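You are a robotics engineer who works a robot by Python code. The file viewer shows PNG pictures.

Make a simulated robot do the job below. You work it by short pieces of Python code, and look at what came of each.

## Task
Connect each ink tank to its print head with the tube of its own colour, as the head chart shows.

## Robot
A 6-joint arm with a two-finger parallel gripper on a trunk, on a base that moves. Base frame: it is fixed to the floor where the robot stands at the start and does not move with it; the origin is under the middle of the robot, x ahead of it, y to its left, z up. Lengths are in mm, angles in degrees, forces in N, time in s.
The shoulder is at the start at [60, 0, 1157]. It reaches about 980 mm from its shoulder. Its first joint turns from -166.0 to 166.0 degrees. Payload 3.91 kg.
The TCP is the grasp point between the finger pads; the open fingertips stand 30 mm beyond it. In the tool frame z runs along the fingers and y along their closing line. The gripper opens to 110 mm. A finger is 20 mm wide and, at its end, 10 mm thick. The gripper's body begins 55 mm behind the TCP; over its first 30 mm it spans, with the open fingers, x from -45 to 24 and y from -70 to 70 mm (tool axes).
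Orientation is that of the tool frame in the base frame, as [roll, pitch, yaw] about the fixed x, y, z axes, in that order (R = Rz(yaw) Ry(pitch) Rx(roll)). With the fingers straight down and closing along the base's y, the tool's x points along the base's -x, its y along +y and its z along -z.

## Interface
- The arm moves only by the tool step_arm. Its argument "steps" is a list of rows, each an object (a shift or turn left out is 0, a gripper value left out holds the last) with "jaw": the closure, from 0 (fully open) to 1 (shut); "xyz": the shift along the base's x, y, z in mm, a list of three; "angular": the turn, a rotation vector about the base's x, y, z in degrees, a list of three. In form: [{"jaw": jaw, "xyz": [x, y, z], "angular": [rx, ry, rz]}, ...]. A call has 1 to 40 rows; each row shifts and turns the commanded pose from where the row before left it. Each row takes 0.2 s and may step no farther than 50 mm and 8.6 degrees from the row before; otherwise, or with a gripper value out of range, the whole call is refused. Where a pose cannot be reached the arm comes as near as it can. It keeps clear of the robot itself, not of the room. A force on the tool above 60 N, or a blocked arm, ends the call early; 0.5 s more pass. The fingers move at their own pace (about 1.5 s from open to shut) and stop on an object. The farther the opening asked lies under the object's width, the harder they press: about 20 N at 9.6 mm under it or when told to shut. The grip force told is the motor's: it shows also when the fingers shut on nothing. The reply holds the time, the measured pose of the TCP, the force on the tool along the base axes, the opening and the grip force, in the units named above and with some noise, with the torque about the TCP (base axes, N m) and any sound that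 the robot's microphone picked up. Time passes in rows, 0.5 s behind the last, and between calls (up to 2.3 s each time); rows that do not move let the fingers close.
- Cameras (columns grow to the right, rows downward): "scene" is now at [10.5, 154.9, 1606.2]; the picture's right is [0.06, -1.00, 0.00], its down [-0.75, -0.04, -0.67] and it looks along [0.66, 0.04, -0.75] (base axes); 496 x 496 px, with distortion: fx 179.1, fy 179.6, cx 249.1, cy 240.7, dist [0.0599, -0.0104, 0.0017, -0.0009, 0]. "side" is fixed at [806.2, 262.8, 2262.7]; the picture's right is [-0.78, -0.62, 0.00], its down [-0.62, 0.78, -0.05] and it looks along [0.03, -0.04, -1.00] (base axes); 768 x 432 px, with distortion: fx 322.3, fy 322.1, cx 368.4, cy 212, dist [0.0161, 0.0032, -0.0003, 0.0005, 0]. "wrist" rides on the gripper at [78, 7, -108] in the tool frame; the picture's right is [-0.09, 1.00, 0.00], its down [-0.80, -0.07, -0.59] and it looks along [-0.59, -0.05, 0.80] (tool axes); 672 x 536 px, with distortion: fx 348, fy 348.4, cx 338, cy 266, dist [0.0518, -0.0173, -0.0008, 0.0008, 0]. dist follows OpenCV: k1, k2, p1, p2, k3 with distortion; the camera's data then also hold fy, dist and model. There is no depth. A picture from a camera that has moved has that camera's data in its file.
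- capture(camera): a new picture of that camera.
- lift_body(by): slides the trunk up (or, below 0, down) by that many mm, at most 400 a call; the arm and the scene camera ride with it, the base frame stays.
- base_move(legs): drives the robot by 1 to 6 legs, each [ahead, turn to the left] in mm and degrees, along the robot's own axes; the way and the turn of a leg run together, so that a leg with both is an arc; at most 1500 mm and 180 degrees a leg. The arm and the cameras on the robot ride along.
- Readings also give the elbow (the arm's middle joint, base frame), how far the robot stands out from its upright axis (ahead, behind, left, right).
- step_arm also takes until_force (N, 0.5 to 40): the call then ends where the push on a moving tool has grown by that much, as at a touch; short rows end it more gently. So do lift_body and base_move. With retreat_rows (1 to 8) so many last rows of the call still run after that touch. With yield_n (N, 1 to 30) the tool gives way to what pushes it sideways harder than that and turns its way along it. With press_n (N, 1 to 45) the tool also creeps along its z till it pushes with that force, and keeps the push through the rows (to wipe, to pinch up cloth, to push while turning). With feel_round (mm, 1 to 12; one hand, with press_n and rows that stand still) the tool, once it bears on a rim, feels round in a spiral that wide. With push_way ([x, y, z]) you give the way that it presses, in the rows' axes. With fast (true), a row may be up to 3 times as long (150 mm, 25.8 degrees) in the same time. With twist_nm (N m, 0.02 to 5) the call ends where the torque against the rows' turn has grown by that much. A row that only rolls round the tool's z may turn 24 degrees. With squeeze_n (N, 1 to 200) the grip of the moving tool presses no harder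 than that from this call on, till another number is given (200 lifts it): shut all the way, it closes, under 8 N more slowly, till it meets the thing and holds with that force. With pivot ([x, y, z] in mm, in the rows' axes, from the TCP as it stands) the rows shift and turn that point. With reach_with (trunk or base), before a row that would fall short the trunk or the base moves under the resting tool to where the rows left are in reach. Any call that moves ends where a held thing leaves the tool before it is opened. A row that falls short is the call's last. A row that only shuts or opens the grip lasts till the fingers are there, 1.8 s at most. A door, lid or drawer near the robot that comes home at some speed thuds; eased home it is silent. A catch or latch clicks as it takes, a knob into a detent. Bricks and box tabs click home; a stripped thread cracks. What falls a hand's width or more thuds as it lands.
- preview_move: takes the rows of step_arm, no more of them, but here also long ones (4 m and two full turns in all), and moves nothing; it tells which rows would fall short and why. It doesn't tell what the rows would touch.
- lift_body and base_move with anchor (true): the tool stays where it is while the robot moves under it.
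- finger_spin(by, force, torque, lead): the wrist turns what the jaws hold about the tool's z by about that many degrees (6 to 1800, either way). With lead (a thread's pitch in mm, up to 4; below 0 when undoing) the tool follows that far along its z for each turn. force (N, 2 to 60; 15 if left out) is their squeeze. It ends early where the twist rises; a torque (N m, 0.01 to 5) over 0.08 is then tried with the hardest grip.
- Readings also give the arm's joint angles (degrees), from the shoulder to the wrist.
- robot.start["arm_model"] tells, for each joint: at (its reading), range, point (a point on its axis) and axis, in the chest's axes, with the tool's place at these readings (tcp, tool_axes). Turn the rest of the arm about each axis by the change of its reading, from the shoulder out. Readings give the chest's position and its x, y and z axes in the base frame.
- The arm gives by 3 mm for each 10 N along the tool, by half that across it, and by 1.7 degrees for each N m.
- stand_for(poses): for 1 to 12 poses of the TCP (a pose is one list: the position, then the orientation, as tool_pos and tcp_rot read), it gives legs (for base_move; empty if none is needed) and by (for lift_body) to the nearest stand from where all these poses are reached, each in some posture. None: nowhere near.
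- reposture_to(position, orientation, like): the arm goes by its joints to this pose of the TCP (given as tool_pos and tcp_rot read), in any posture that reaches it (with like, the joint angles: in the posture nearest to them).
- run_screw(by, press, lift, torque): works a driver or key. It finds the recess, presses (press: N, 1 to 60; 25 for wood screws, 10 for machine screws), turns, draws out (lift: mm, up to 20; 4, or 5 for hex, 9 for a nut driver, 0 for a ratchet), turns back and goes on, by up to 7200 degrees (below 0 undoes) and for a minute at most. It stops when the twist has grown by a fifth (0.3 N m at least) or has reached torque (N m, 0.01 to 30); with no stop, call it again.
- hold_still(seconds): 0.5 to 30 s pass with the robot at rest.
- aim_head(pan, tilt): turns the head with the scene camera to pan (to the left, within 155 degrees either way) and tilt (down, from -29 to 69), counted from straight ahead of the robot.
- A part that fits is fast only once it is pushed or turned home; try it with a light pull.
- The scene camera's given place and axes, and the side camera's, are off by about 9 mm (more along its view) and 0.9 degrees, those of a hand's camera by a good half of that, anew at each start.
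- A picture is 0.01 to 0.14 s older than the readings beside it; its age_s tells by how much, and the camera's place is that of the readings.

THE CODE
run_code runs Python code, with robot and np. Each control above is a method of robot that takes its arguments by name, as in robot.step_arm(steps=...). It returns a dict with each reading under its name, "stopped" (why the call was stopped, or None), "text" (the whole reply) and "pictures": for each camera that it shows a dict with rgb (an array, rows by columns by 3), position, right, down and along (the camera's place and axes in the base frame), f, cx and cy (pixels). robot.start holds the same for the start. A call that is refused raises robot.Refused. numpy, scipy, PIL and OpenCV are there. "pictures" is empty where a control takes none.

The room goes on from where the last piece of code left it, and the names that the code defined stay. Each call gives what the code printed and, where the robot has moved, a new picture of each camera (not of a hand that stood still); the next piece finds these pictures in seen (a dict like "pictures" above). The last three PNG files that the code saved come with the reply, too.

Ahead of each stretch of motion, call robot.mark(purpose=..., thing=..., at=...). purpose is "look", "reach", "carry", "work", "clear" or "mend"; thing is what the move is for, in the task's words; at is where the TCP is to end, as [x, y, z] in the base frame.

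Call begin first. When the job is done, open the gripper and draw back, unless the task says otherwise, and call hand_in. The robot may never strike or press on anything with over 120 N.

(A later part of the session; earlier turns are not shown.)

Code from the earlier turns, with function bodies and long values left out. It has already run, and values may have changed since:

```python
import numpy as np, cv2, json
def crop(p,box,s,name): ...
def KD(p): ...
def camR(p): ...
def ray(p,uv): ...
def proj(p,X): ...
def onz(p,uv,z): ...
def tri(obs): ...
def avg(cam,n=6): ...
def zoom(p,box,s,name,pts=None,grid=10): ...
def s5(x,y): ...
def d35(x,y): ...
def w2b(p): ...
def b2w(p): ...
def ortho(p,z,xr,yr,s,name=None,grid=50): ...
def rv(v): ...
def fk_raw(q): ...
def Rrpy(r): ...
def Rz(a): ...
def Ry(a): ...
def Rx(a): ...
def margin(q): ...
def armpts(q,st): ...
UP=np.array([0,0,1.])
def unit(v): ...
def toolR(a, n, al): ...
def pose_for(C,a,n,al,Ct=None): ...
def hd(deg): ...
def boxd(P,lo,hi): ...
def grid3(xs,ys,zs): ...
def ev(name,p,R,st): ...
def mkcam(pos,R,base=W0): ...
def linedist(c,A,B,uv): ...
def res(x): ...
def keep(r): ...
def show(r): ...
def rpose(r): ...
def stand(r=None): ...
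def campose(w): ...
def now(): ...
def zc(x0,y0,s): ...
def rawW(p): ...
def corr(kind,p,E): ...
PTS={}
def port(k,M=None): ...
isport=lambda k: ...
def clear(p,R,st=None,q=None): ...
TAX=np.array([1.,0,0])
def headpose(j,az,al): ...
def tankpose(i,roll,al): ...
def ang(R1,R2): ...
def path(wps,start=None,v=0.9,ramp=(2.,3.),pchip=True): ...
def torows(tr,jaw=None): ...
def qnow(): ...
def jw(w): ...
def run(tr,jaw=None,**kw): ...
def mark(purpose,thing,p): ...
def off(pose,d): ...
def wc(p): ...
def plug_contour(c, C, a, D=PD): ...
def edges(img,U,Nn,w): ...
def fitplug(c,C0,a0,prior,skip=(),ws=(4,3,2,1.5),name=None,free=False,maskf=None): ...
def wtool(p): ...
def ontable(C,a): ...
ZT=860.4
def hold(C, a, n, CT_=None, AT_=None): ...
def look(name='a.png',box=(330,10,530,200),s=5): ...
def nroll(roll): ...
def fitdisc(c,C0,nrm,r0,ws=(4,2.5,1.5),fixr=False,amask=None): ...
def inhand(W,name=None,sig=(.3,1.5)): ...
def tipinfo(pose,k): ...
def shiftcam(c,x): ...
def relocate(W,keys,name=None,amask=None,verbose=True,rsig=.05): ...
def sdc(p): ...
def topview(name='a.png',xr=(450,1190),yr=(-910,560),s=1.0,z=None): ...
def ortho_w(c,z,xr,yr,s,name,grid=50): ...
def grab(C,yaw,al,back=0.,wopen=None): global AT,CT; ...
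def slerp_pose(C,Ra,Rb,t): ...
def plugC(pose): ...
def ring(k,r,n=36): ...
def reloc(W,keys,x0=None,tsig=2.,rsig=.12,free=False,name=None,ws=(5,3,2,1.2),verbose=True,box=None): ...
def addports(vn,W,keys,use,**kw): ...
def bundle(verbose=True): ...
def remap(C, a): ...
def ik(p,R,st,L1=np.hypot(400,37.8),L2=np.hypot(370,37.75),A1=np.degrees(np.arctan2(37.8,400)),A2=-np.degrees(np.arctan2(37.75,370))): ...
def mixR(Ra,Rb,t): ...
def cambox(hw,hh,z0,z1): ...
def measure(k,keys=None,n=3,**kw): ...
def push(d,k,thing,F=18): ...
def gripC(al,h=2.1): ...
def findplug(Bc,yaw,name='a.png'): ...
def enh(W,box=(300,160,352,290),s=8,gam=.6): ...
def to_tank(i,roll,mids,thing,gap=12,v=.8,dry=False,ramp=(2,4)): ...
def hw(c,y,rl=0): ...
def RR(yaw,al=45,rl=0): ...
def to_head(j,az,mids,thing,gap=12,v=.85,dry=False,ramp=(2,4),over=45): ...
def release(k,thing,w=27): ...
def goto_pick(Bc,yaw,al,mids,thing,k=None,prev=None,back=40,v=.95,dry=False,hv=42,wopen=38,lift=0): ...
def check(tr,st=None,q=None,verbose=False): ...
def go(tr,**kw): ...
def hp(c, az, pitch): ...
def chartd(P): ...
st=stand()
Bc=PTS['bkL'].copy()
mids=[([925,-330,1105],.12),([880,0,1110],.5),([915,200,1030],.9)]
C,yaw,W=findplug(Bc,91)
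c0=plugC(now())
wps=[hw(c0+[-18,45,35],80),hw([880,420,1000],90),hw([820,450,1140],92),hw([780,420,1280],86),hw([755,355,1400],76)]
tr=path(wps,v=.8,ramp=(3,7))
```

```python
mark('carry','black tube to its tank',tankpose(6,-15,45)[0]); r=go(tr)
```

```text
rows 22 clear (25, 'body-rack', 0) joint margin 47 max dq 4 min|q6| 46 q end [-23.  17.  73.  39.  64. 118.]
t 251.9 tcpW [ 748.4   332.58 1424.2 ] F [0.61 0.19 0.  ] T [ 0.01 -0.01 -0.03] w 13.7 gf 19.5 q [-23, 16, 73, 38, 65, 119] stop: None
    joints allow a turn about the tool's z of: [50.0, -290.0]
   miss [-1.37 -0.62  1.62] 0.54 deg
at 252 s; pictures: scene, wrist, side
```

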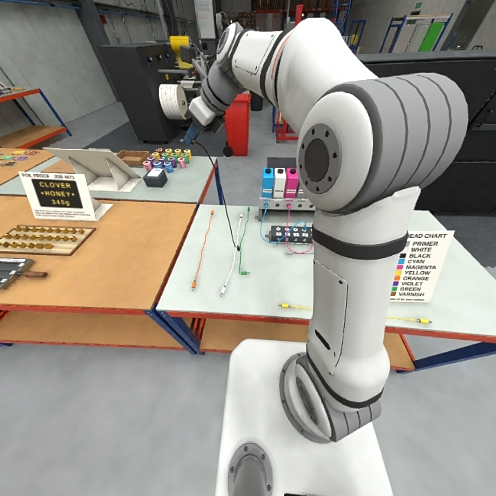

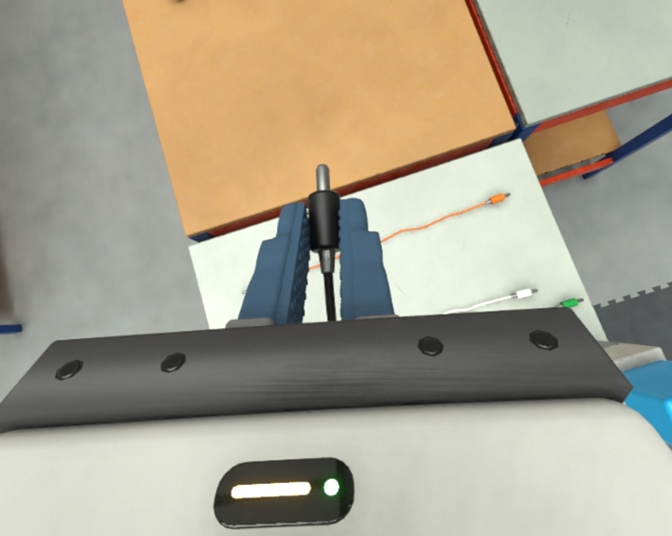

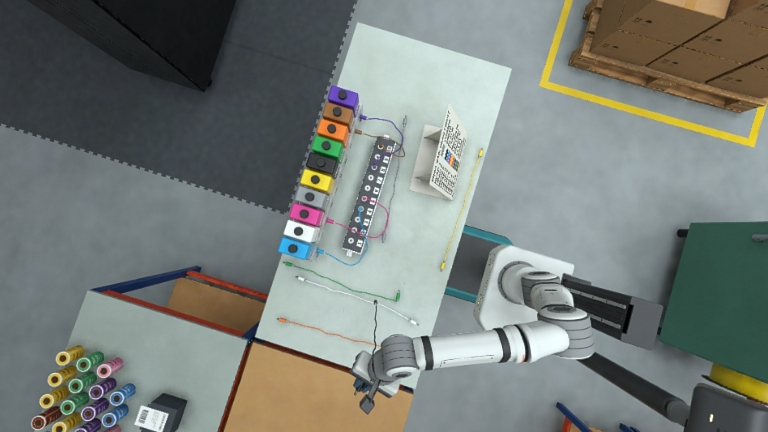

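```python
mids=[([690,250,1398],62,0),([655,150,1350],42,0),([705,60,1260],22,-5),([825,-100,1135],8,-12)]
def to_tank(i,roll,mids,thing,gap=12,v=.8,ramp=(2,4),dry=False):
    T=port('t%d'%i); fin=hold(T-[27+gap,0,0],TAX,nroll(roll))
    wps=[hw(c,y,rl) for c,y,rl in mids]+[hold(T+[-27-gap-35,0,8],TAX,nroll(roll)),fin]
    tr=path(wps,v=v,ramp=ramp)
    if dry: check(tr); return tr
    mark('carry',thing,hold(T-[12.3,0,0],TAX,nroll(roll))[0]); go(tr)
to_tank(6,-12,mids,'black tube to its tank',v=.72,ramp=(4,4))
d,W,cc=measure('t6',['t4','t5','t6','t7','t8'])
```

```text
rows 29 clear (17, 'wrist-chart', 24) joint margin 20 max dq 6 min|q6| 24 q end [22. 50. 84. 80. 24. 94.]
t 261.8 tcpW [ 964.62 -213.47 1008.8 ] F [-0.3   0.33 -0.9 ] T [ 0.02 -0.02 -0.02] w 13.7 gf 20.4 q [22, 50, 84, 81, 24, 93] stop: None
    joints allow a turn about the tool's z of: [80.0, -260.0]
   miss [ 0.9  -0.98 -2.73] 0.33 deg
t4:36/36 t5:36/36 t6:36/36 t7:36/36 t8:25/25 
   shift [ 0.87 -0.15  0.61  0.03 -0.04 -0.03  0.03  0.  ] sd [0.21 0.11 0.12]
   tip-port [-10.02  -1.57  -1.97] tilt 1.1 | in hand moved [ 0.03 -0.14  0.01] [ 0.01 -0.01 -0.01] 0.09
at 262 s; pictures: scene, wrist, side
```

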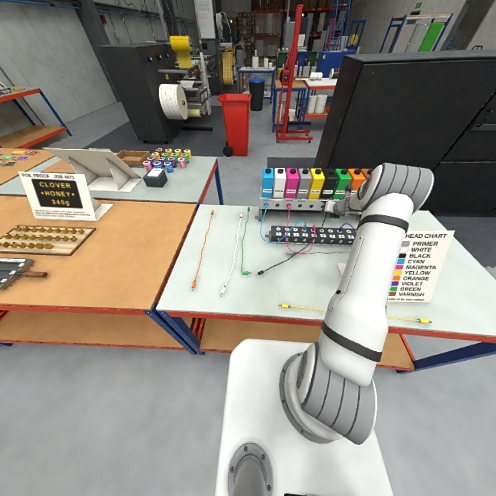

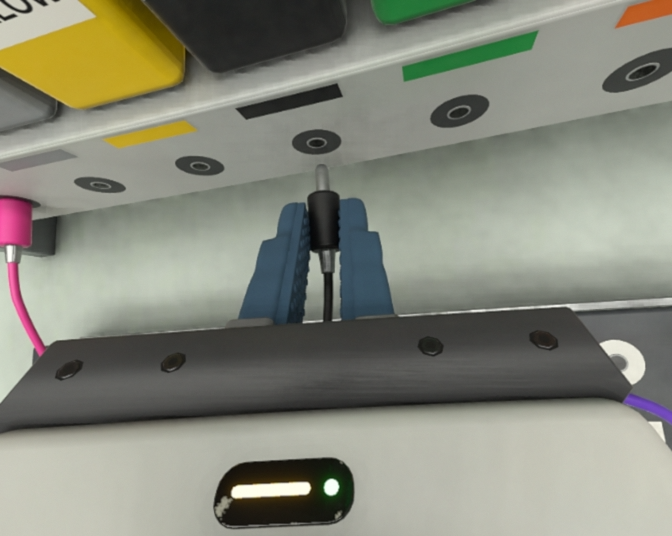

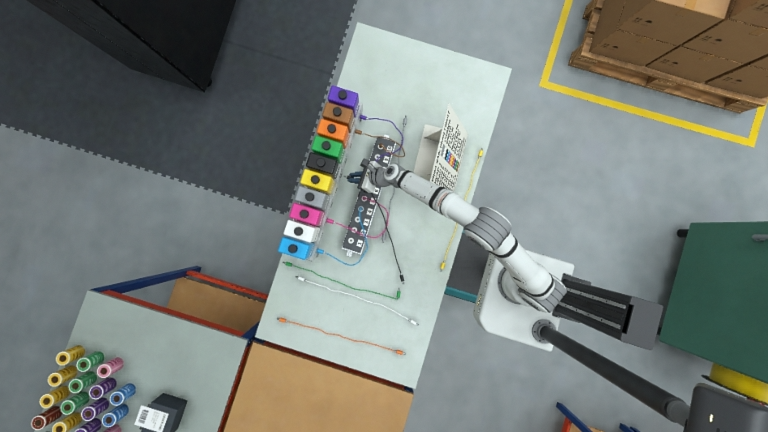

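```python
r=push(d,'t6','black tube into its tank')
d,W,cc=measure('t6',['t4','t5','t7','t8'])
SD=topview('b.png',xr=(550,1050),yr=(-300,300),s=1.6)
```

```text
t 265.6 tcpW [ 988.73 -210.45 1011.4 ] F [ 2.11 -2.31 -2.2 ] T [-0.01  0.05 -0.04] w 13.5 gf 20.3 q [21, 53, 78, 72, 23, 103] stop: None
    mean force: [2.25, -1.83, -1.68]
    joints allow a turn about the tool's z of: [70.0, -270.0]
    a touch in row 13; it went on from row 17
    heard: snap
t4:36/36 t5:36/36 t7:36/36 t8:21/21 
   shift [ 0.84  0.54  0.69 -0.07 -0.    0.08  0.01 -0.  ] sd [0.22 0.15 0.11]
   tip-port [14.97 -0.49 -0.2 ] tilt 1.6 | in hand moved [1.28 0.03 1.26] [ 0.03 -0.02 -0.03] 0.21
at 266 s; pictures: scene, wrist, side, b.png
```

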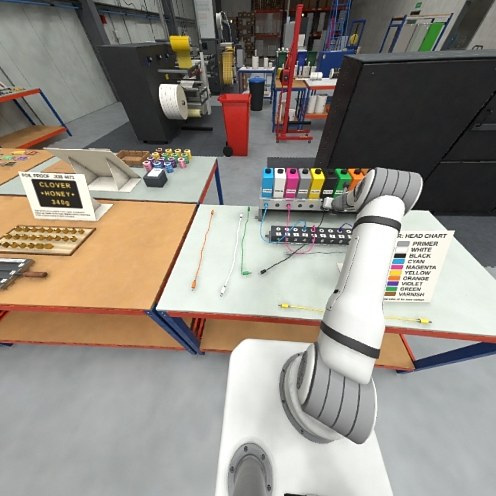

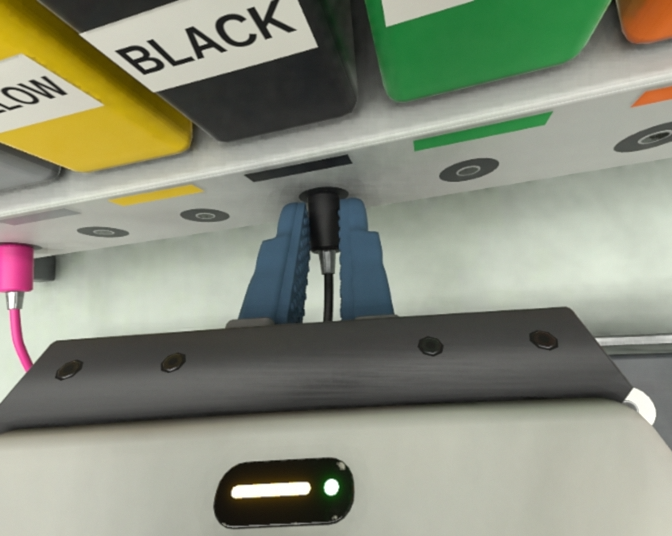

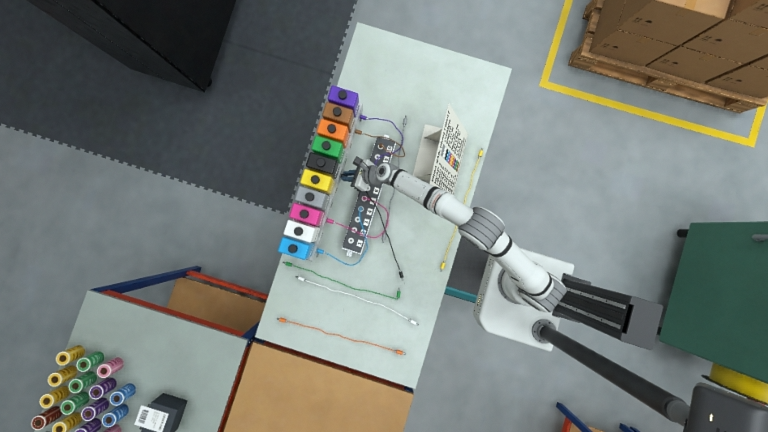

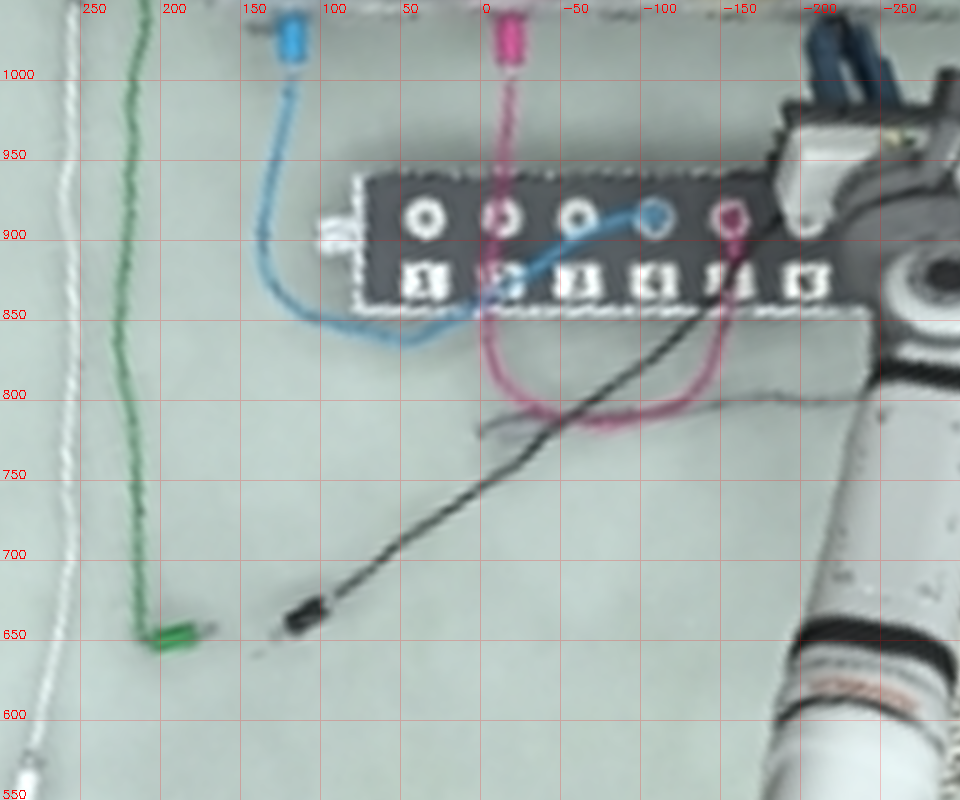

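```python
Bc=np.array([665,110,ZT+7])
mids=[([885,-140,1085],.25),([745,25,1040],.8)]
goto_pick(Bc,125,42,mids,'black tube, loose end','t6','black tube',back=22,lift=22)
C,yaw,W=findplug(Bc,125)
```

```text
rows 20 clear (38, 'fing-rack', 0) joint margin 43 max dq 9 min|q6| 24 q end [  3.  50. 104.  40.  66.  23.]
grasp [([2, 55, 103, 42, 63, 20], 44), ([2, 55, 103, -138, -63, -160], 12)] (33, 'body-table')
t 270.5 tcpW [675.92  88.61 932.1 ] F [-0.12  0.8  -0.1 ] T [-0.    0.02  0.01] w 37.5 gf 0.0 q [3, 50, 104, 40, 66, 22] stop: None
    joints allow a turn about the tool's z of: [150.0, -190.0]
   miss [-2.73 -2.19 -0.7 ] 0.13 deg
plug [664.26 107.   867.4 ] yaw 124.8 err 0.11 48
at 271 s; pictures: scene, wrist, side, a.png
```

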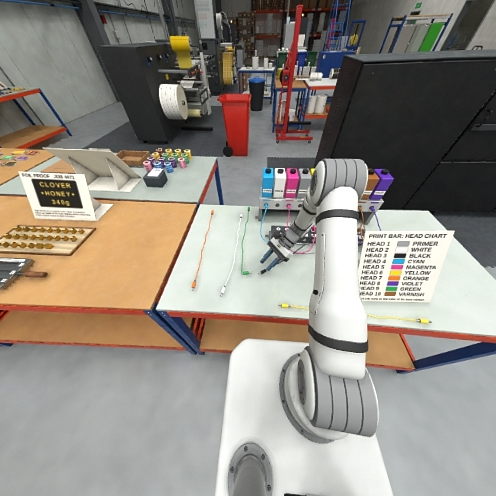

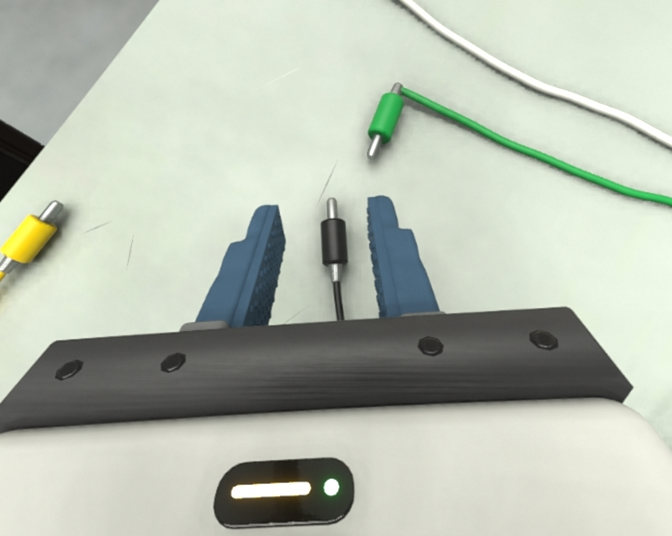

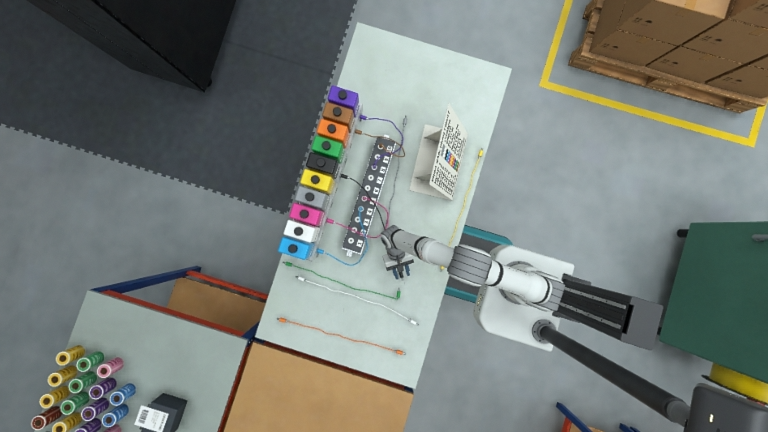

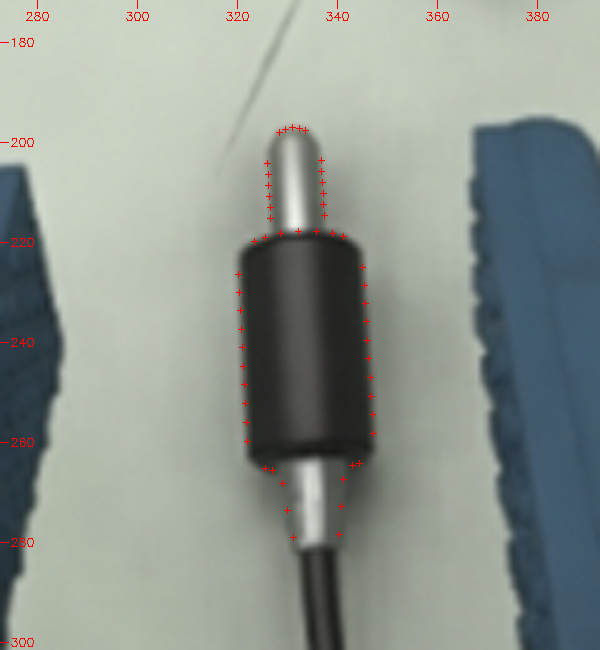

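```python
W=grab(C,yaw,42)
c0=plugC(now()); H=port('h3'); AZ=142
wps=[hp(c0+[30,-22,75],126,8),hp([825,-5,1065],132,52),hp([928,-68,1058],140,86),hp(H+[24,-14,75],AZ,90),hp(H+[14,-8,44],AZ,90),hp(H+[0,0,27+12],AZ,90)]
tr=path(wps,v=.8,ramp=(2,7)); check(tr)
```

```text
t 275.2 tcpW [676.01  91.9  887.5 ] F [ 0.37  0.39 -0.2 ] T [-0.02 -0.    0.  ] w 13.5 gf 19.8 q [3, 55, 103, 42, 63, 20] stop: None
    joints allow a turn about the tool's z of: [150.0, -190.0]
    a touch in row 15; it went on from row 17
corner z 860.7 CT [-2.42 -0.03 31.22] AT [0.67 0.   0.74] e 0.16 24 front gap 4.9
rows 22 clear (41, 'body-table', 0) joint margin 44 max dq 14 min|q6| 27 q end [ -5.  45. 101. -89.  28. 124.]
at 275 s; pictures: scene, wrist, side, a.png
```

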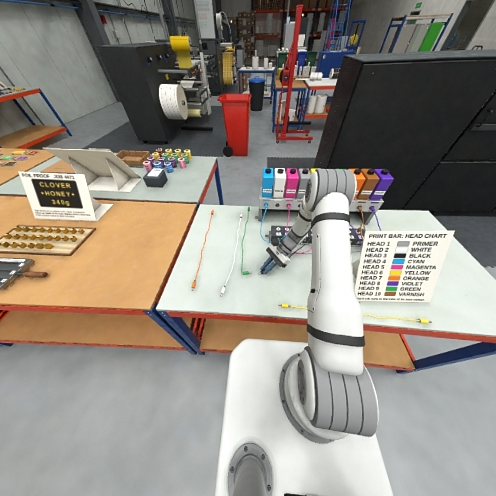

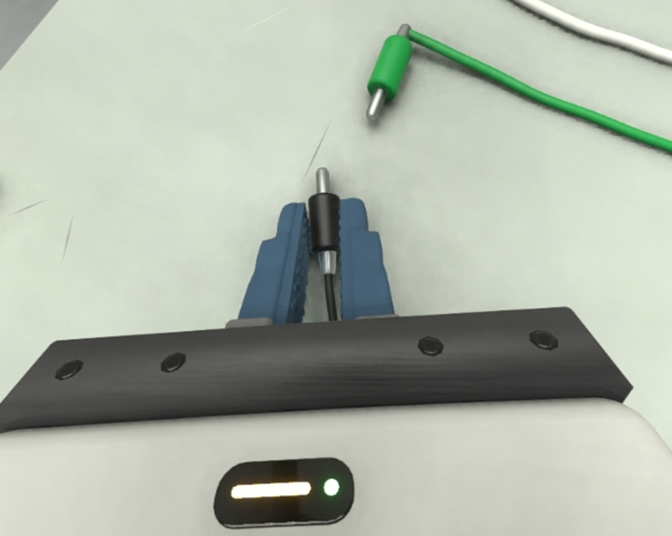

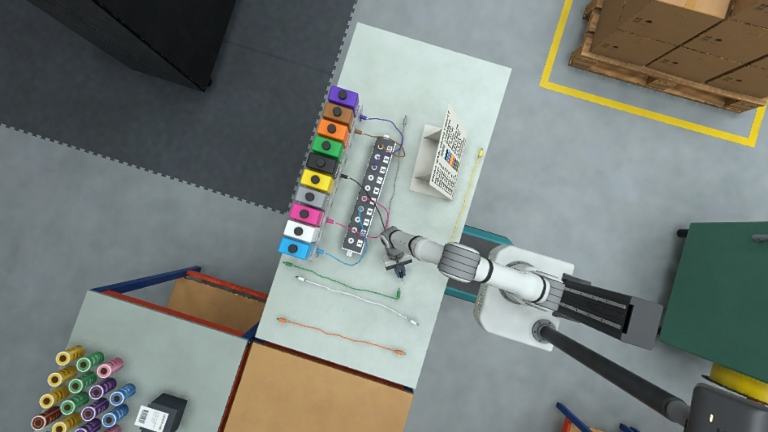

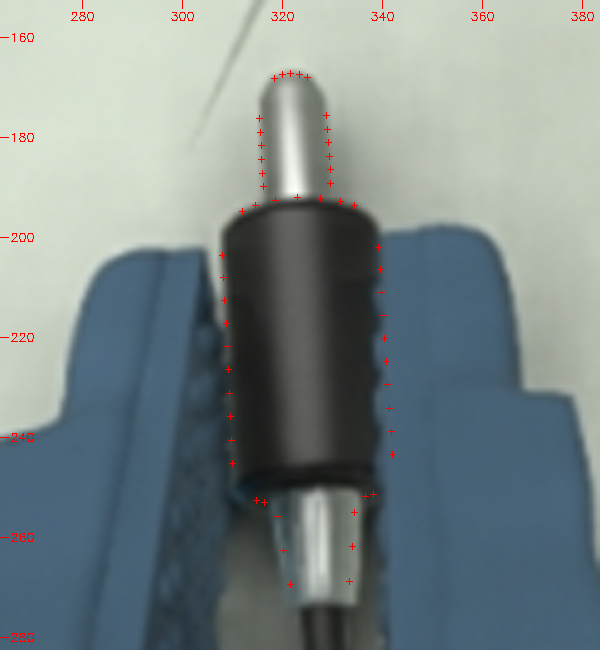

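```python
mark('carry','black tube to head 3',hp(H+[0,0,12.3],AZ,90)[0]); r=go(tr)
d,W,cc=measure('h3',['h1','h2','h3','h6','h7']); zoom(W,(220,60,440,290),3,'a.png',pts=proj(cc,[port('h3')]),grid=20)
```

```text
rows 22 clear (41, 'body-table', 0) joint margin 44 max dq 14 min|q6| 27 q end [ -5.  45. 101. -89.  28. 124.]
t 280.0 tcpW [892.62 -46.46 975.  ] F [ 0.29 -1.18 -1.1 ] T [-0.02 -0.05  0.  ] w 13.5 gf 19.8 q [-5, 45, 101, -88, 27, 123] stop: None
    joints allow a turn about the tool's z of: [50.0, -290.0]
   miss [-1.21 -0.4   1.31] 0.42 deg
h1:24/24 h2:25/25 h3:36/36 h6:22/22 h7:30/36 
   shift [-0.44  1.58 -0.71  0.06  0.07  0.07  0.07  0.01] sd [0.18 0.07 0.21]
   tip-port [-1.77  1.64 12.23] tilt 0.5 | in hand moved [-0.1  -0.06 -0.09] [ 0.03  0.   -0.03] 0.14
at 280 s; pictures: scene, wrist, side, a.png
```

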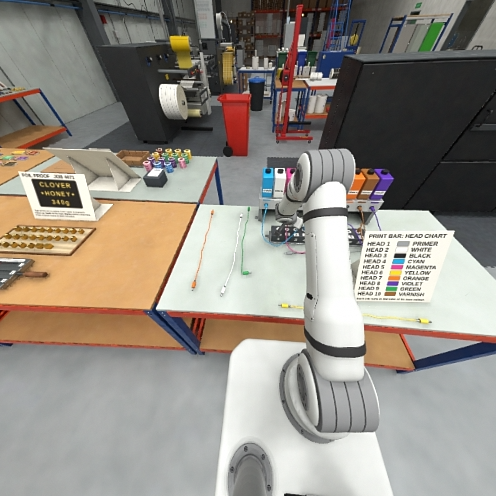

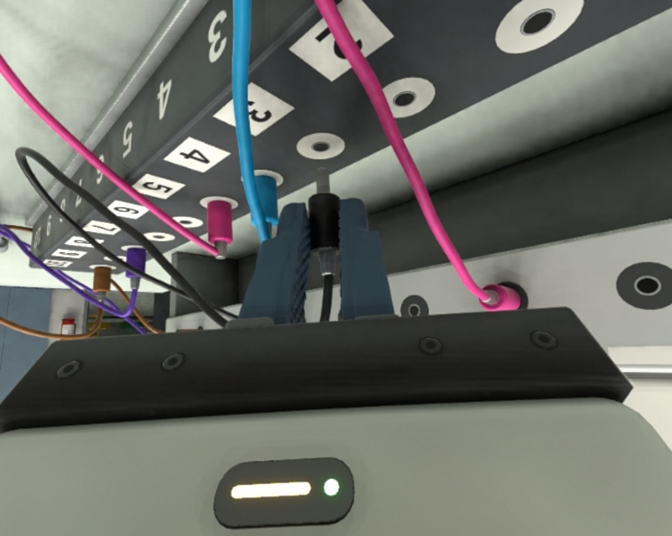

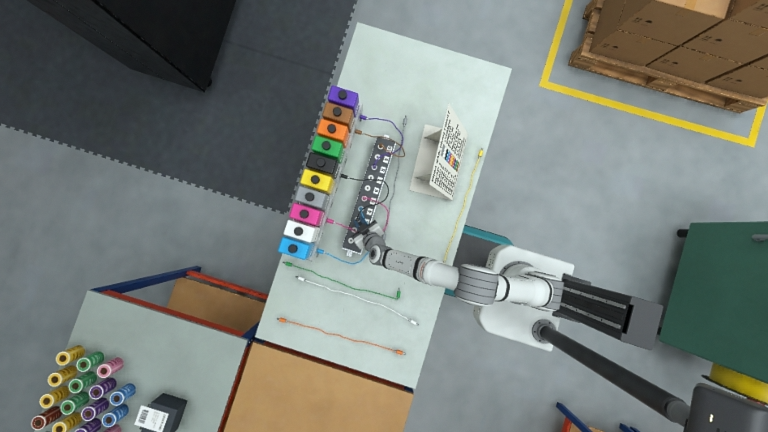

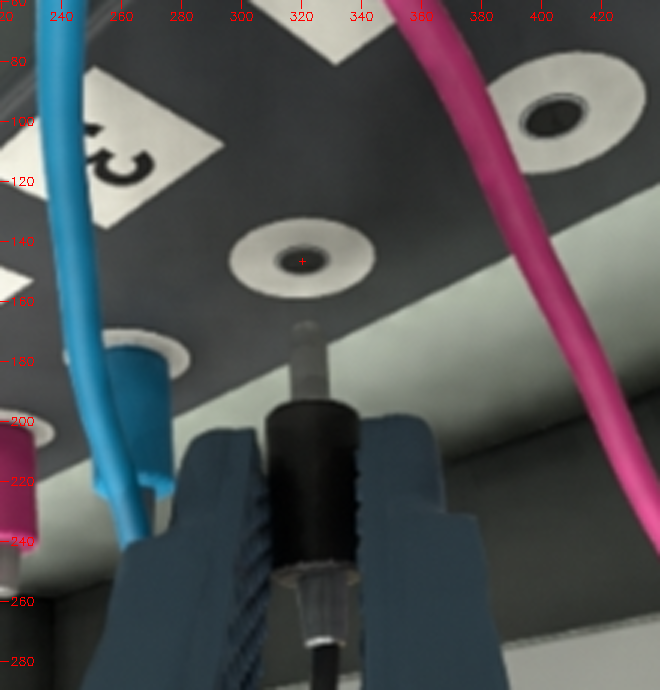

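```python
r=push(d,'h3','black tube into head 3')
d,W,cc=measure('h3',['h1','h2','h6','h7'])
```

```text
t 284.0 tcpW [895.18 -48.73 947.7 ] F [-2.02  0.03 -3.6 ] T [-0.06  0.14 -0.07] w 13.4 gf 20.5 q [-5, 48, 100, -92, 28, 128] stop: None
    mean force: [-1.93, -1.08, -2.85]
    joints allow a turn about the tool's z of: [40.0, -300.0]
    a touch in row 13; it went on from row 17
    heard: snap
h1:36/36 h2:27/27 h6:36/36 h7:13/15 
   shift [-1.2   2.45 -0.82  0.    0.11  0.03  0.07  0.02] sd [0.15 0.07 0.19]
   tip-port [  0.08   0.23 -14.57] tilt 0.3 | in hand moved [-0.27  0.03 -0.31] [ 0.    0.02 -0.  ] 0.1
at 284 s; pictures: scene, wrist, side
```

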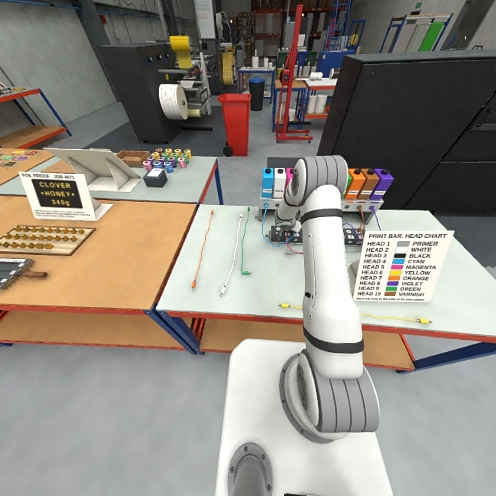

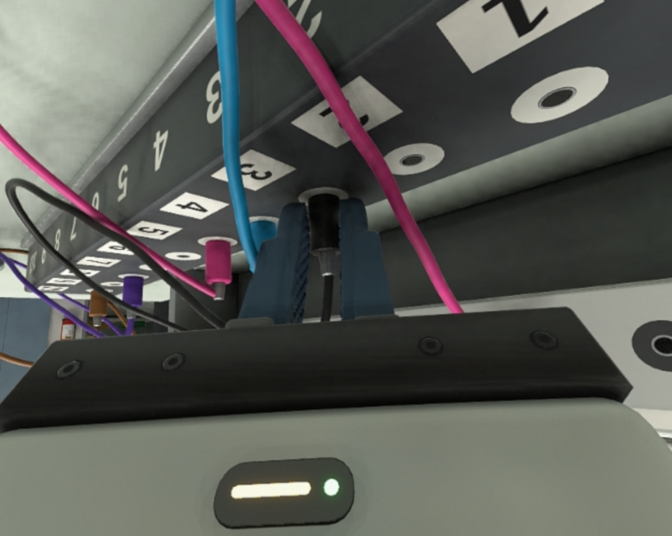

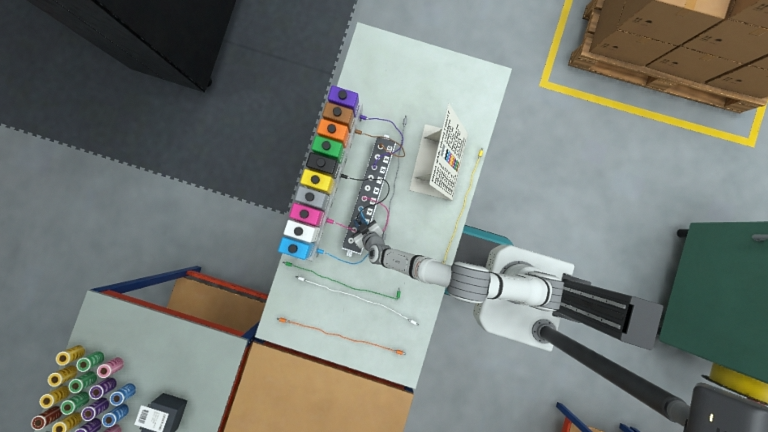

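```python
Bc=np.array([652,192,ZT+7]); st=stand()
ev('t7',*tankpose(7,36,45),st)
s=now(); g=pose_for(Bc,hd(-78),UP,45)
Rm=[rv(s[1][:,2]*a)@mixR(s[1],rv(g[1][:,2]*-150)@g[1],t) for a,t in((0,0),)]
def Rroll(Ra,Rb,t,sgn):
    # turn the tool axis the short way, and roll about it in the given sense
    za,zb=Ra[:,2],Rb[:,2]; ax=np.cross(za,zb); sw=np.degrees(np.arctan2(np.linalg.norm(ax),za@zb))*unit(ax)
    M=(rv(sw)@Ra).T@Rb; ro=np.degrees(np.arctan2(M[1,0],M[0,0]))
    if ro*sgn<0: ro+=360*sgn
    return rv(sw*t)@Ra@Rz(ro*t)
for sgn in (1,-1):
    mids=[([830,10,1070],Rroll(s[1],g[1],.25,sgn)),([745,110,1075],Rroll(s[1],g[1],.55,sgn)),([670,195,1000],Rroll(s[1],g[1],.88,sgn))]
    tr=goto_pick(Bc,-78,45,mids,'green tube','h3','black tube',back=35,lift=15,dry=True)
```

```text
t7 [([15, 53, 83, -127, 17, -88], 37), ([15, 53, 83, 53, -17, 92], 64)] (33, 'fing-rack')
rows 30 clear (46, 'fing-bar', 0) joint margin -5 max dq 352 min|q6| 28 q end [-44.  49. 104. -42.  63. -26.]
grasp [([-44, 54, 102, -44, 60, -23], 45), ([-44, 54, 102, 136, -60, 157], 15)] (37, 'body-table')
rows 23 clear (46, 'fing-bar', 0) joint margin 38 max dq 13 min|q6| 28 q end [-44.  49. 104. -42.  63. -26.]
grasp [([-44, 54, 102, -44, 60, -23], 45), ([-44, 54, 102, 136, -60, 157], 15)] (37, 'body-table')
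at 284 s; pictures: none, as the robot has not moved
```

```python
import inspect
print(now(), stand())
```

```text
(array([895.65, -48.73, 948.94]), array([[-0.58,  0.62,  0.52],
       [ 0.46,  0.79, -0.41],
       [-0.67, -0.  , -0.74]])) (np.float64(179.7952793366009), np.float64(-15.998360174519522), 0.5999999999999979, np.float64(1156.6))
at 284 s; pictures: none, as the robot has not moved
```

```python
p=topview('a.png',xr=(450,1190),yr=(-620,560),s=1.0)
sc=avg('scene',3)
from PIL import Image
Image.fromarray(np.clip(sc['rgb'],0,255).astype(np.uint8)).resize((992,992),Image.LANCZOS).save('b.png')
```

```text
at 284 s; pictures: a.png, b.png
```

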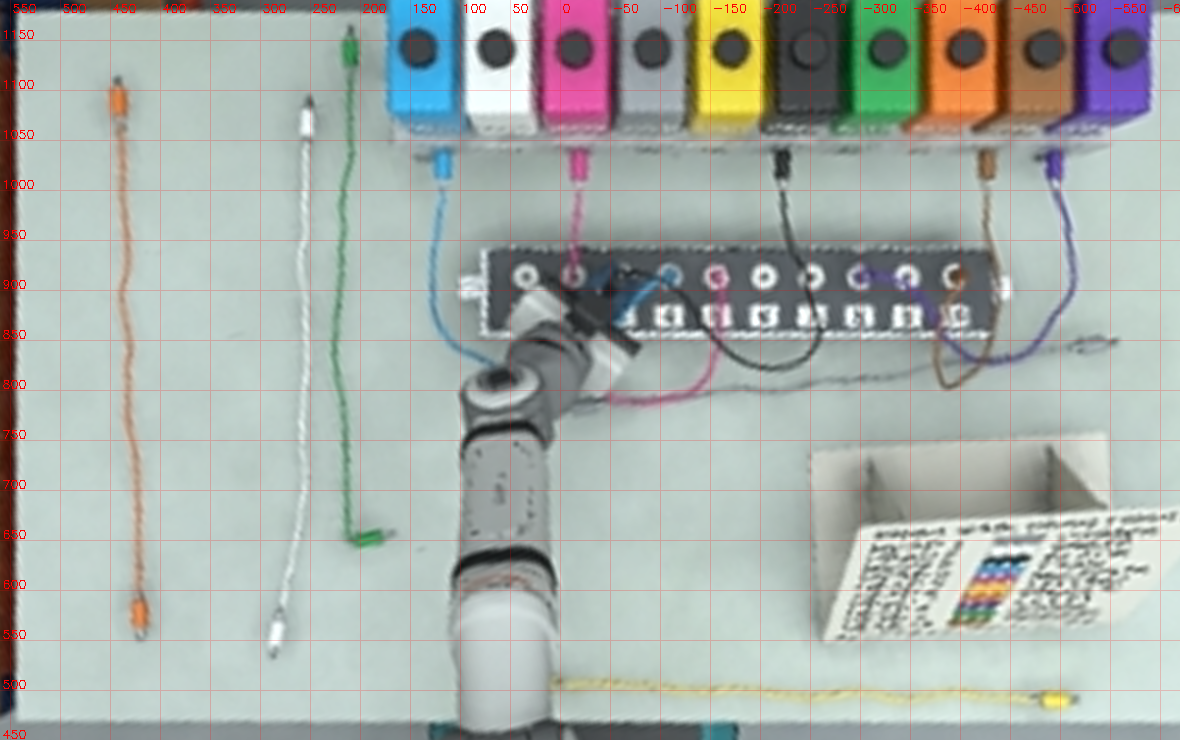

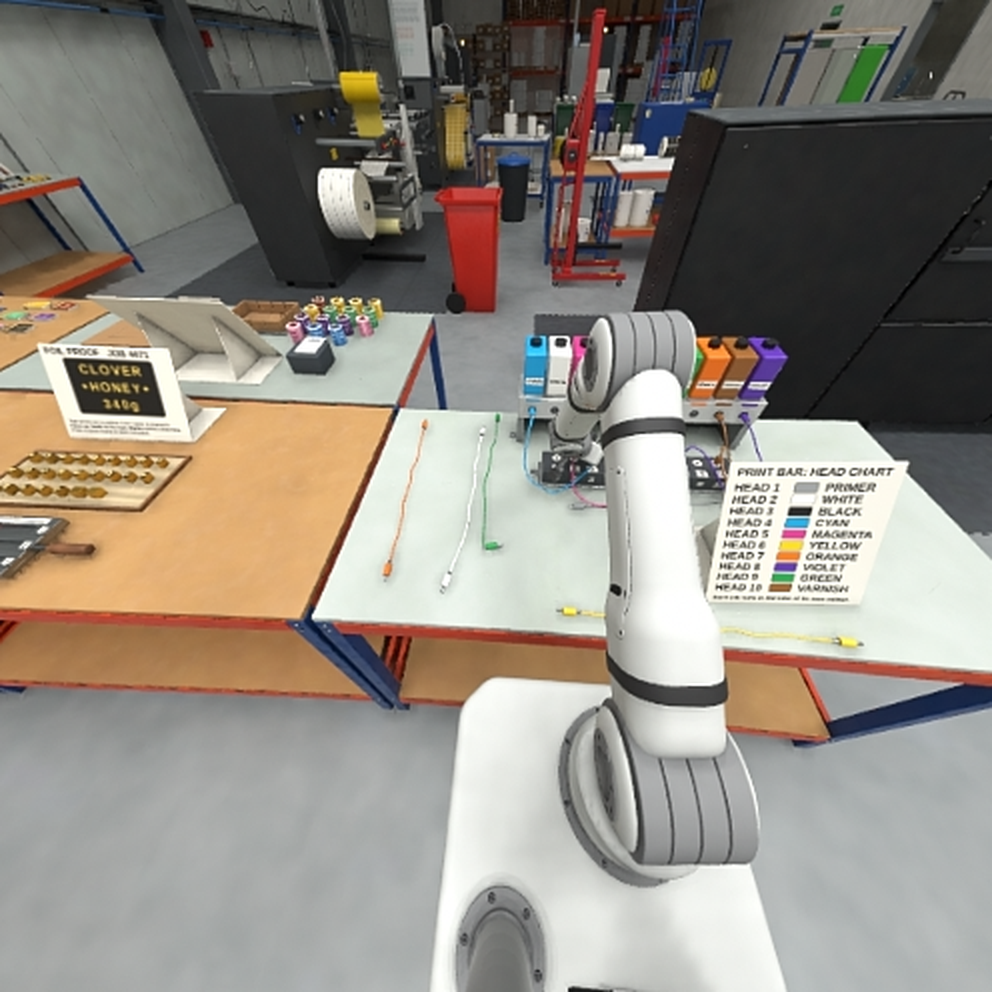

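```python
Bc=np.array([652,192,ZT+7]); s=now(); g=pose_for(Bc,hd(-78),UP,45)
mids=[([830,10,1070],Rroll(s[1],g[1],.25,-1)),([745,110,1075],Rroll(s[1],g[1],.55,-1)),([670,195,1000],Rroll(s[1],g[1],.88,-1))]
goto_pick(Bc,-78,45,mids,'green tube','h3','black tube',back=35,lift=15); C,yaw,W=findplug(Bc,-75)
```

```text
rows 23 clear (46, 'fing-bar', 0) joint margin 38 max dq 13 min|q6| 28 q end [-44.  49. 104. -42.  63. -26.]
grasp [([-44, 54, 102, -44, 60, -23], 45), ([-44, 54, 102, 136, -60, 157], 15)] (37, 'body-table')
t 290.0 tcpW [645.27 216.41 931.6 ] F [-0.77  0.51  0.  ] T [-0.02  0.03  0.03] w 37.6 gf 0.1 q [-44, 49, 104, -42, 63, -25] stop: None
    joints allow a turn about the tool's z of: [190.0, -140.0]
   miss [ 0.18  1.15 -0.6 ] 0.42 deg
plug [652.84 191.18 867.41] yaw -79.6 err 0.2 48
at 290 s; pictures: scene, wrist, side, a.png
```

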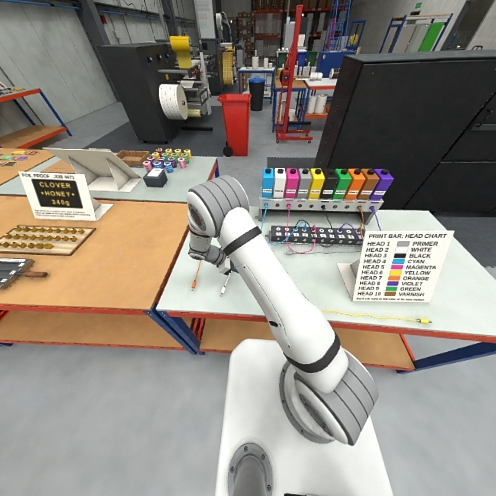

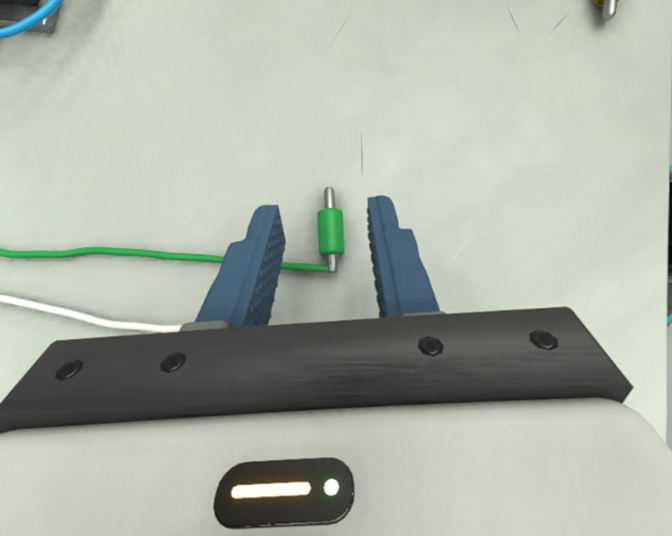

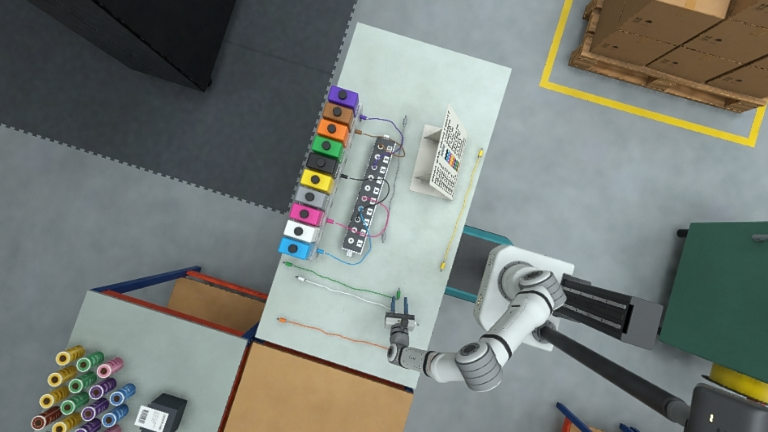

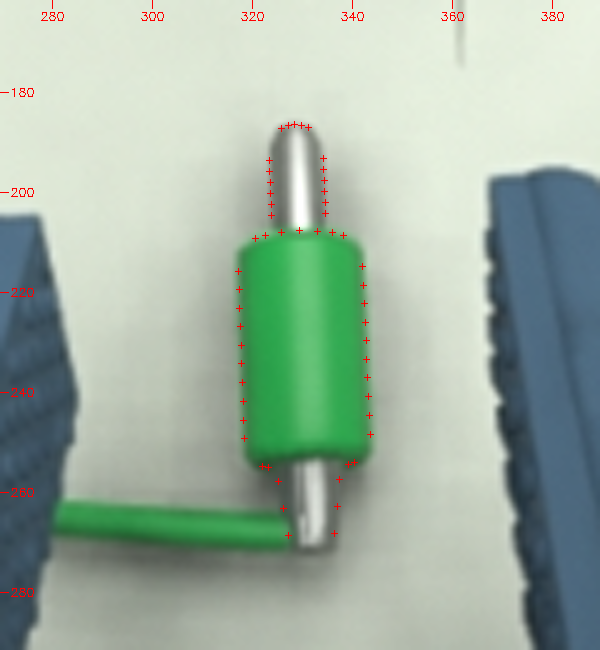

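```python
print(gripC(45))
W=grab(C,yaw,45)
```

```text
[-2.62  0.   30.45]
t 294.6 tcpW [648.67 208.56 888.3 ] F [0.68 0.38 0.4 ] T [-0.03 -0.01  0.01] w 13.7 gf 19.7 q [-43, 54, 102, -43, 60, -23] stop: None
    joints allow a turn about the tool's z of: [190.0, -150.0]
    a touch in row 15; it went on from row 17
corner z 861.0 CT [-2.89 -0.18 30.29] AT [0.71 0.01 0.7 ] e 0.2 24 front gap 3.4
at 295 s; pictures: scene, wrist, side, a.png
```

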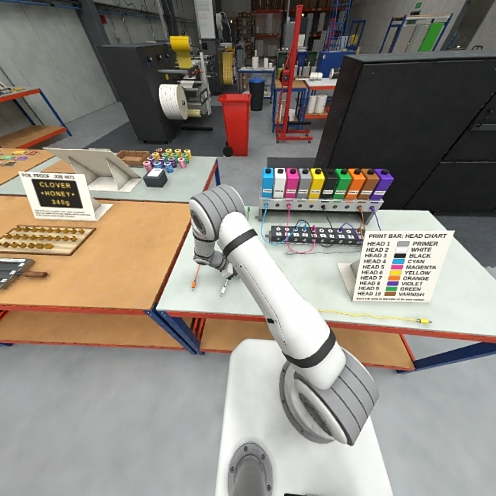

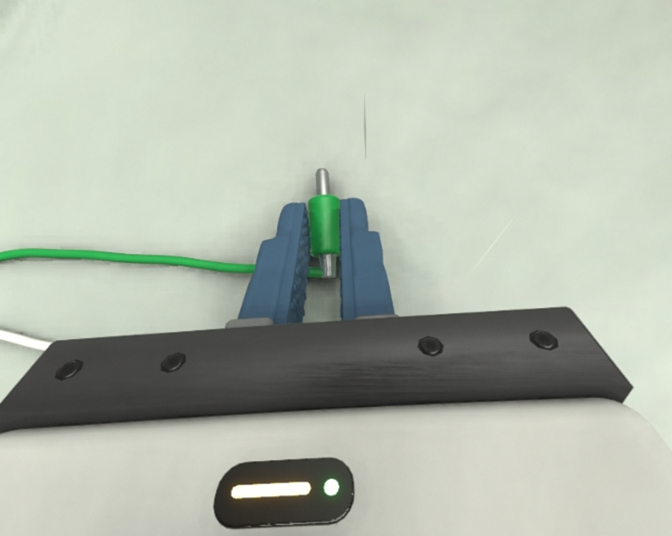

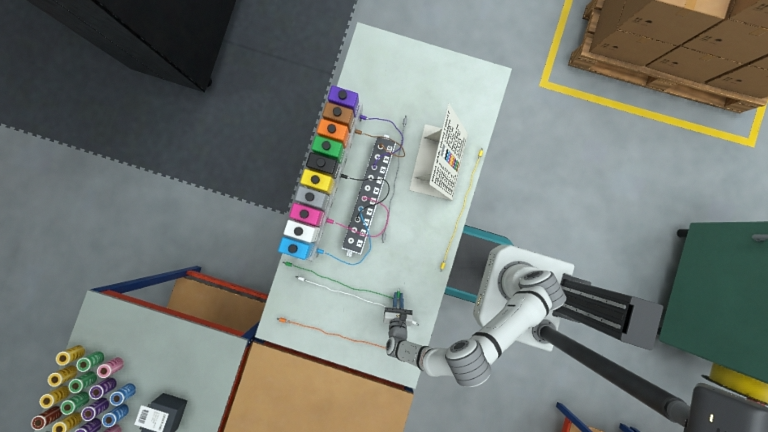

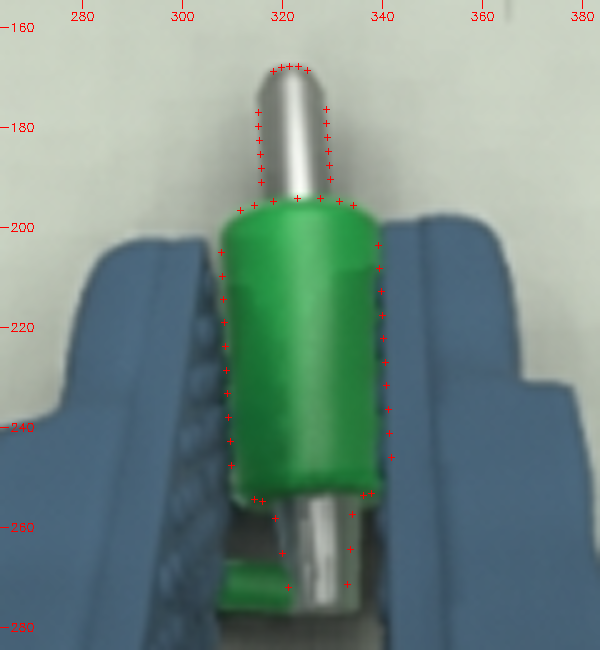

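```python
mids=[([660,200,930],-73,0),([690,215,1150],-65,0),([660,185,1320],-55,0),([600,70,1350],-42,0),([660,-50,1300],-30,10),([820,-190,1140],-12,28)]
tr=to_tank(7,36,mids,'green tube',dry=True); check(tr,verbose=True)
```

```text
rows 35 clear (46, 'body-table', 0) joint margin 19 max dq 14 min|q6| 19 q end [  15.   51.   89. -135.   19.  -80.]
0 [650. 212. 899.] [-43.  53. 102. -43.  61. -24.] (46, 'body-table')
1 [652. 216. 928.] [-44.  49. 104. -44.  62. -26.] (75, 'body-table')
2 [656. 220. 968.] [-44.  45. 105. -45.  63. -30.] (115, 'body-table')
3 [ 661.  223. 1007.] [-45.  40. 106. -45.  65. -34.] (154, 'body-table')
4 [ 667.  227. 1046.] [-45.  36. 105. -44.  68. -38.] (193, 'body-table')
5 [ 674.  229. 1085.] [-44.  33. 103. -44.  71. -43.] (232, 'body-table')
6 [ 679.  231. 1124.] [-44.  30. 101. -43.  74. -47.] (271, 'body-table')
7 [ 682.  232. 1164.] [-44.  27.  99. -43.  77. -51.] (310, 'body-table')
8 [ 680.  231. 1203.] [-44.  24.  97. -43.  80. -55.] (311, 'upper-table')
9 [ 676.  228. 1242.] [-44.  21.  96. -43.  83. -60.] (311, 'upper-table')
10 [ 669.  222. 1281.] [-45.  17.  95. -43.  86. -64.] (311, 'upper-table')
11 [ 660.  213. 1318.] [-45.  13.  94. -43.  87. -68.] (311, 'upper-table')
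12 [ 644.  195. 1348.] [-45.   7.  97. -44.  86. -73.] (311, 'upper-table')
13 [ 621.  165. 1361.] [-45.   0. 103. -45.  84. -76.] (311, 'upper-table')
14 [ 601.  131. 1369.] [-43.  -6. 109. -45.  81. -80.] (311, 'upper-table')
15 [ 587.   95. 1373.] [-40. -13. 114. -46.  77. -86.] (311, 'upper-table')
16 [ 590.   56. 1370.] [-34. -17. 118. -46.  71. -94.] (311, 'upper-table')
17 [ 605.   22. 1357.] [ -26.  -17.  121.  -46.   64. -102.] (311, 'upper-table')
18 [ 625.   -9. 1341.] [ -19.  -16.  122.  -47.   57. -109.] (311, 'upper-table')
19 [ 645.  -37. 1323.] [ -13.  -14.  123.  -48.   51. -115.] (285, 'fing-chart')
20 [ 667.  -64. 1303.] [  -8.  -11.  124.  -51.   45. -120.] (248, 'fing-chart')
21 [ 690.  -87. 1280.] [  -4.   -7.  124.  -55.   39. -121.] (213, 'fing-chart')
22 [ 713. -108. 1256.] [  -0.   -2.  124.  -60.   34. -120.] (179, 'fing-chart')
23 [ 737. -127. 1231.] [   3.    3.  123.  -68.   30. -117.] (149, 'fing-chart')
24 [ 762. -145. 1206.] [   5.    8.  122.  -77.   26. -112.] (125, 'fing-chart')
25 [ 786. -163. 1180.] [   7.   13.  120.  -89.   24. -105.] (99, 'body-chart')
26 [ 810. -180. 1153.] [   9.   19.  118. -101.   22.  -98.] (75, 'body-chart')
27 [ 831. -198. 1125.] [  12.   24.  115. -115.   21.  -88.] (66, 'body-chart')
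28 [ 851. -216. 1096.] [  14.   29.  113. -128.   21.  -79.] (59, 'body-chart')
29 [ 871. -233. 1067.] [  15.   35.  109. -138.   22.  -73.] (64, 'body-chart')
30 [ 896. -247. 1039.] [  16.   40.  104. -144.   22.  -70.] (50, 'wrist-chart')
31 [ 923. -254. 1019.] [  16.   45.   98. -145.   21.  -71.] (56, 'wrist-chart')
32 [ 946. -254. 1011.] [  16.   48.   93. -141.   20.  -75.] (62, 'body-bar')
33 [ 961. -254. 1008.] [  16.   50.   90. -137.   19.  -78.] (59, 'body-bar')
34 [ 966. -254. 1007.] [  15.   51.   89. -135.   19.  -80.] (58, 'body-bar')
rows 35 clear (46, 'body-table', 0) joint margin 19 max dq 14 min|q6| 19 q end [  15.   51.   89. -135.   19.  -80.]
at 295 s; pictures: none, as the robot has not moved
```

```python
mark('carry','green tube',hold(port('t7')-[12.3,0,0],TAX,nroll(36))[0]); go(tr)
d,W,cc=measure('t7',['t2','t4','t5','t7','t8'])
```

```text
rows 35 clear (46, 'body-table', 0) joint margin 19 max dq 14 min|q6| 19 q end [  15.   51.   89. -135.   19.  -80.]
t 302.2 tcpW [ 963.42 -256.31 1005.9 ] F [-0.05 -0.41  0.  ] T [-0.02 -0.02  0.  ] w 13.7 gf 19.9 q [16, 50, 89, -137, 19, -78] stop: None
    joints allow a turn about the tool's z of: [250.0, -90.0]
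   miss [-1.61  0.49 -0.27] 0.24 deg
t7:36/36 t8:36/36 
   shift [ 0.19  0.66 -0.61  0.01 -0.05 -0.07  0.01  0.01] sd [0.34 0.2  0.38]
   tip-port [-13.41   0.8   -0.49] tilt 0.7 | in hand moved [0.05 0.15 0.01] [ 0.01  0.   -0.01] 0.12
at 302 s; pictures: scene, wrist, side
```

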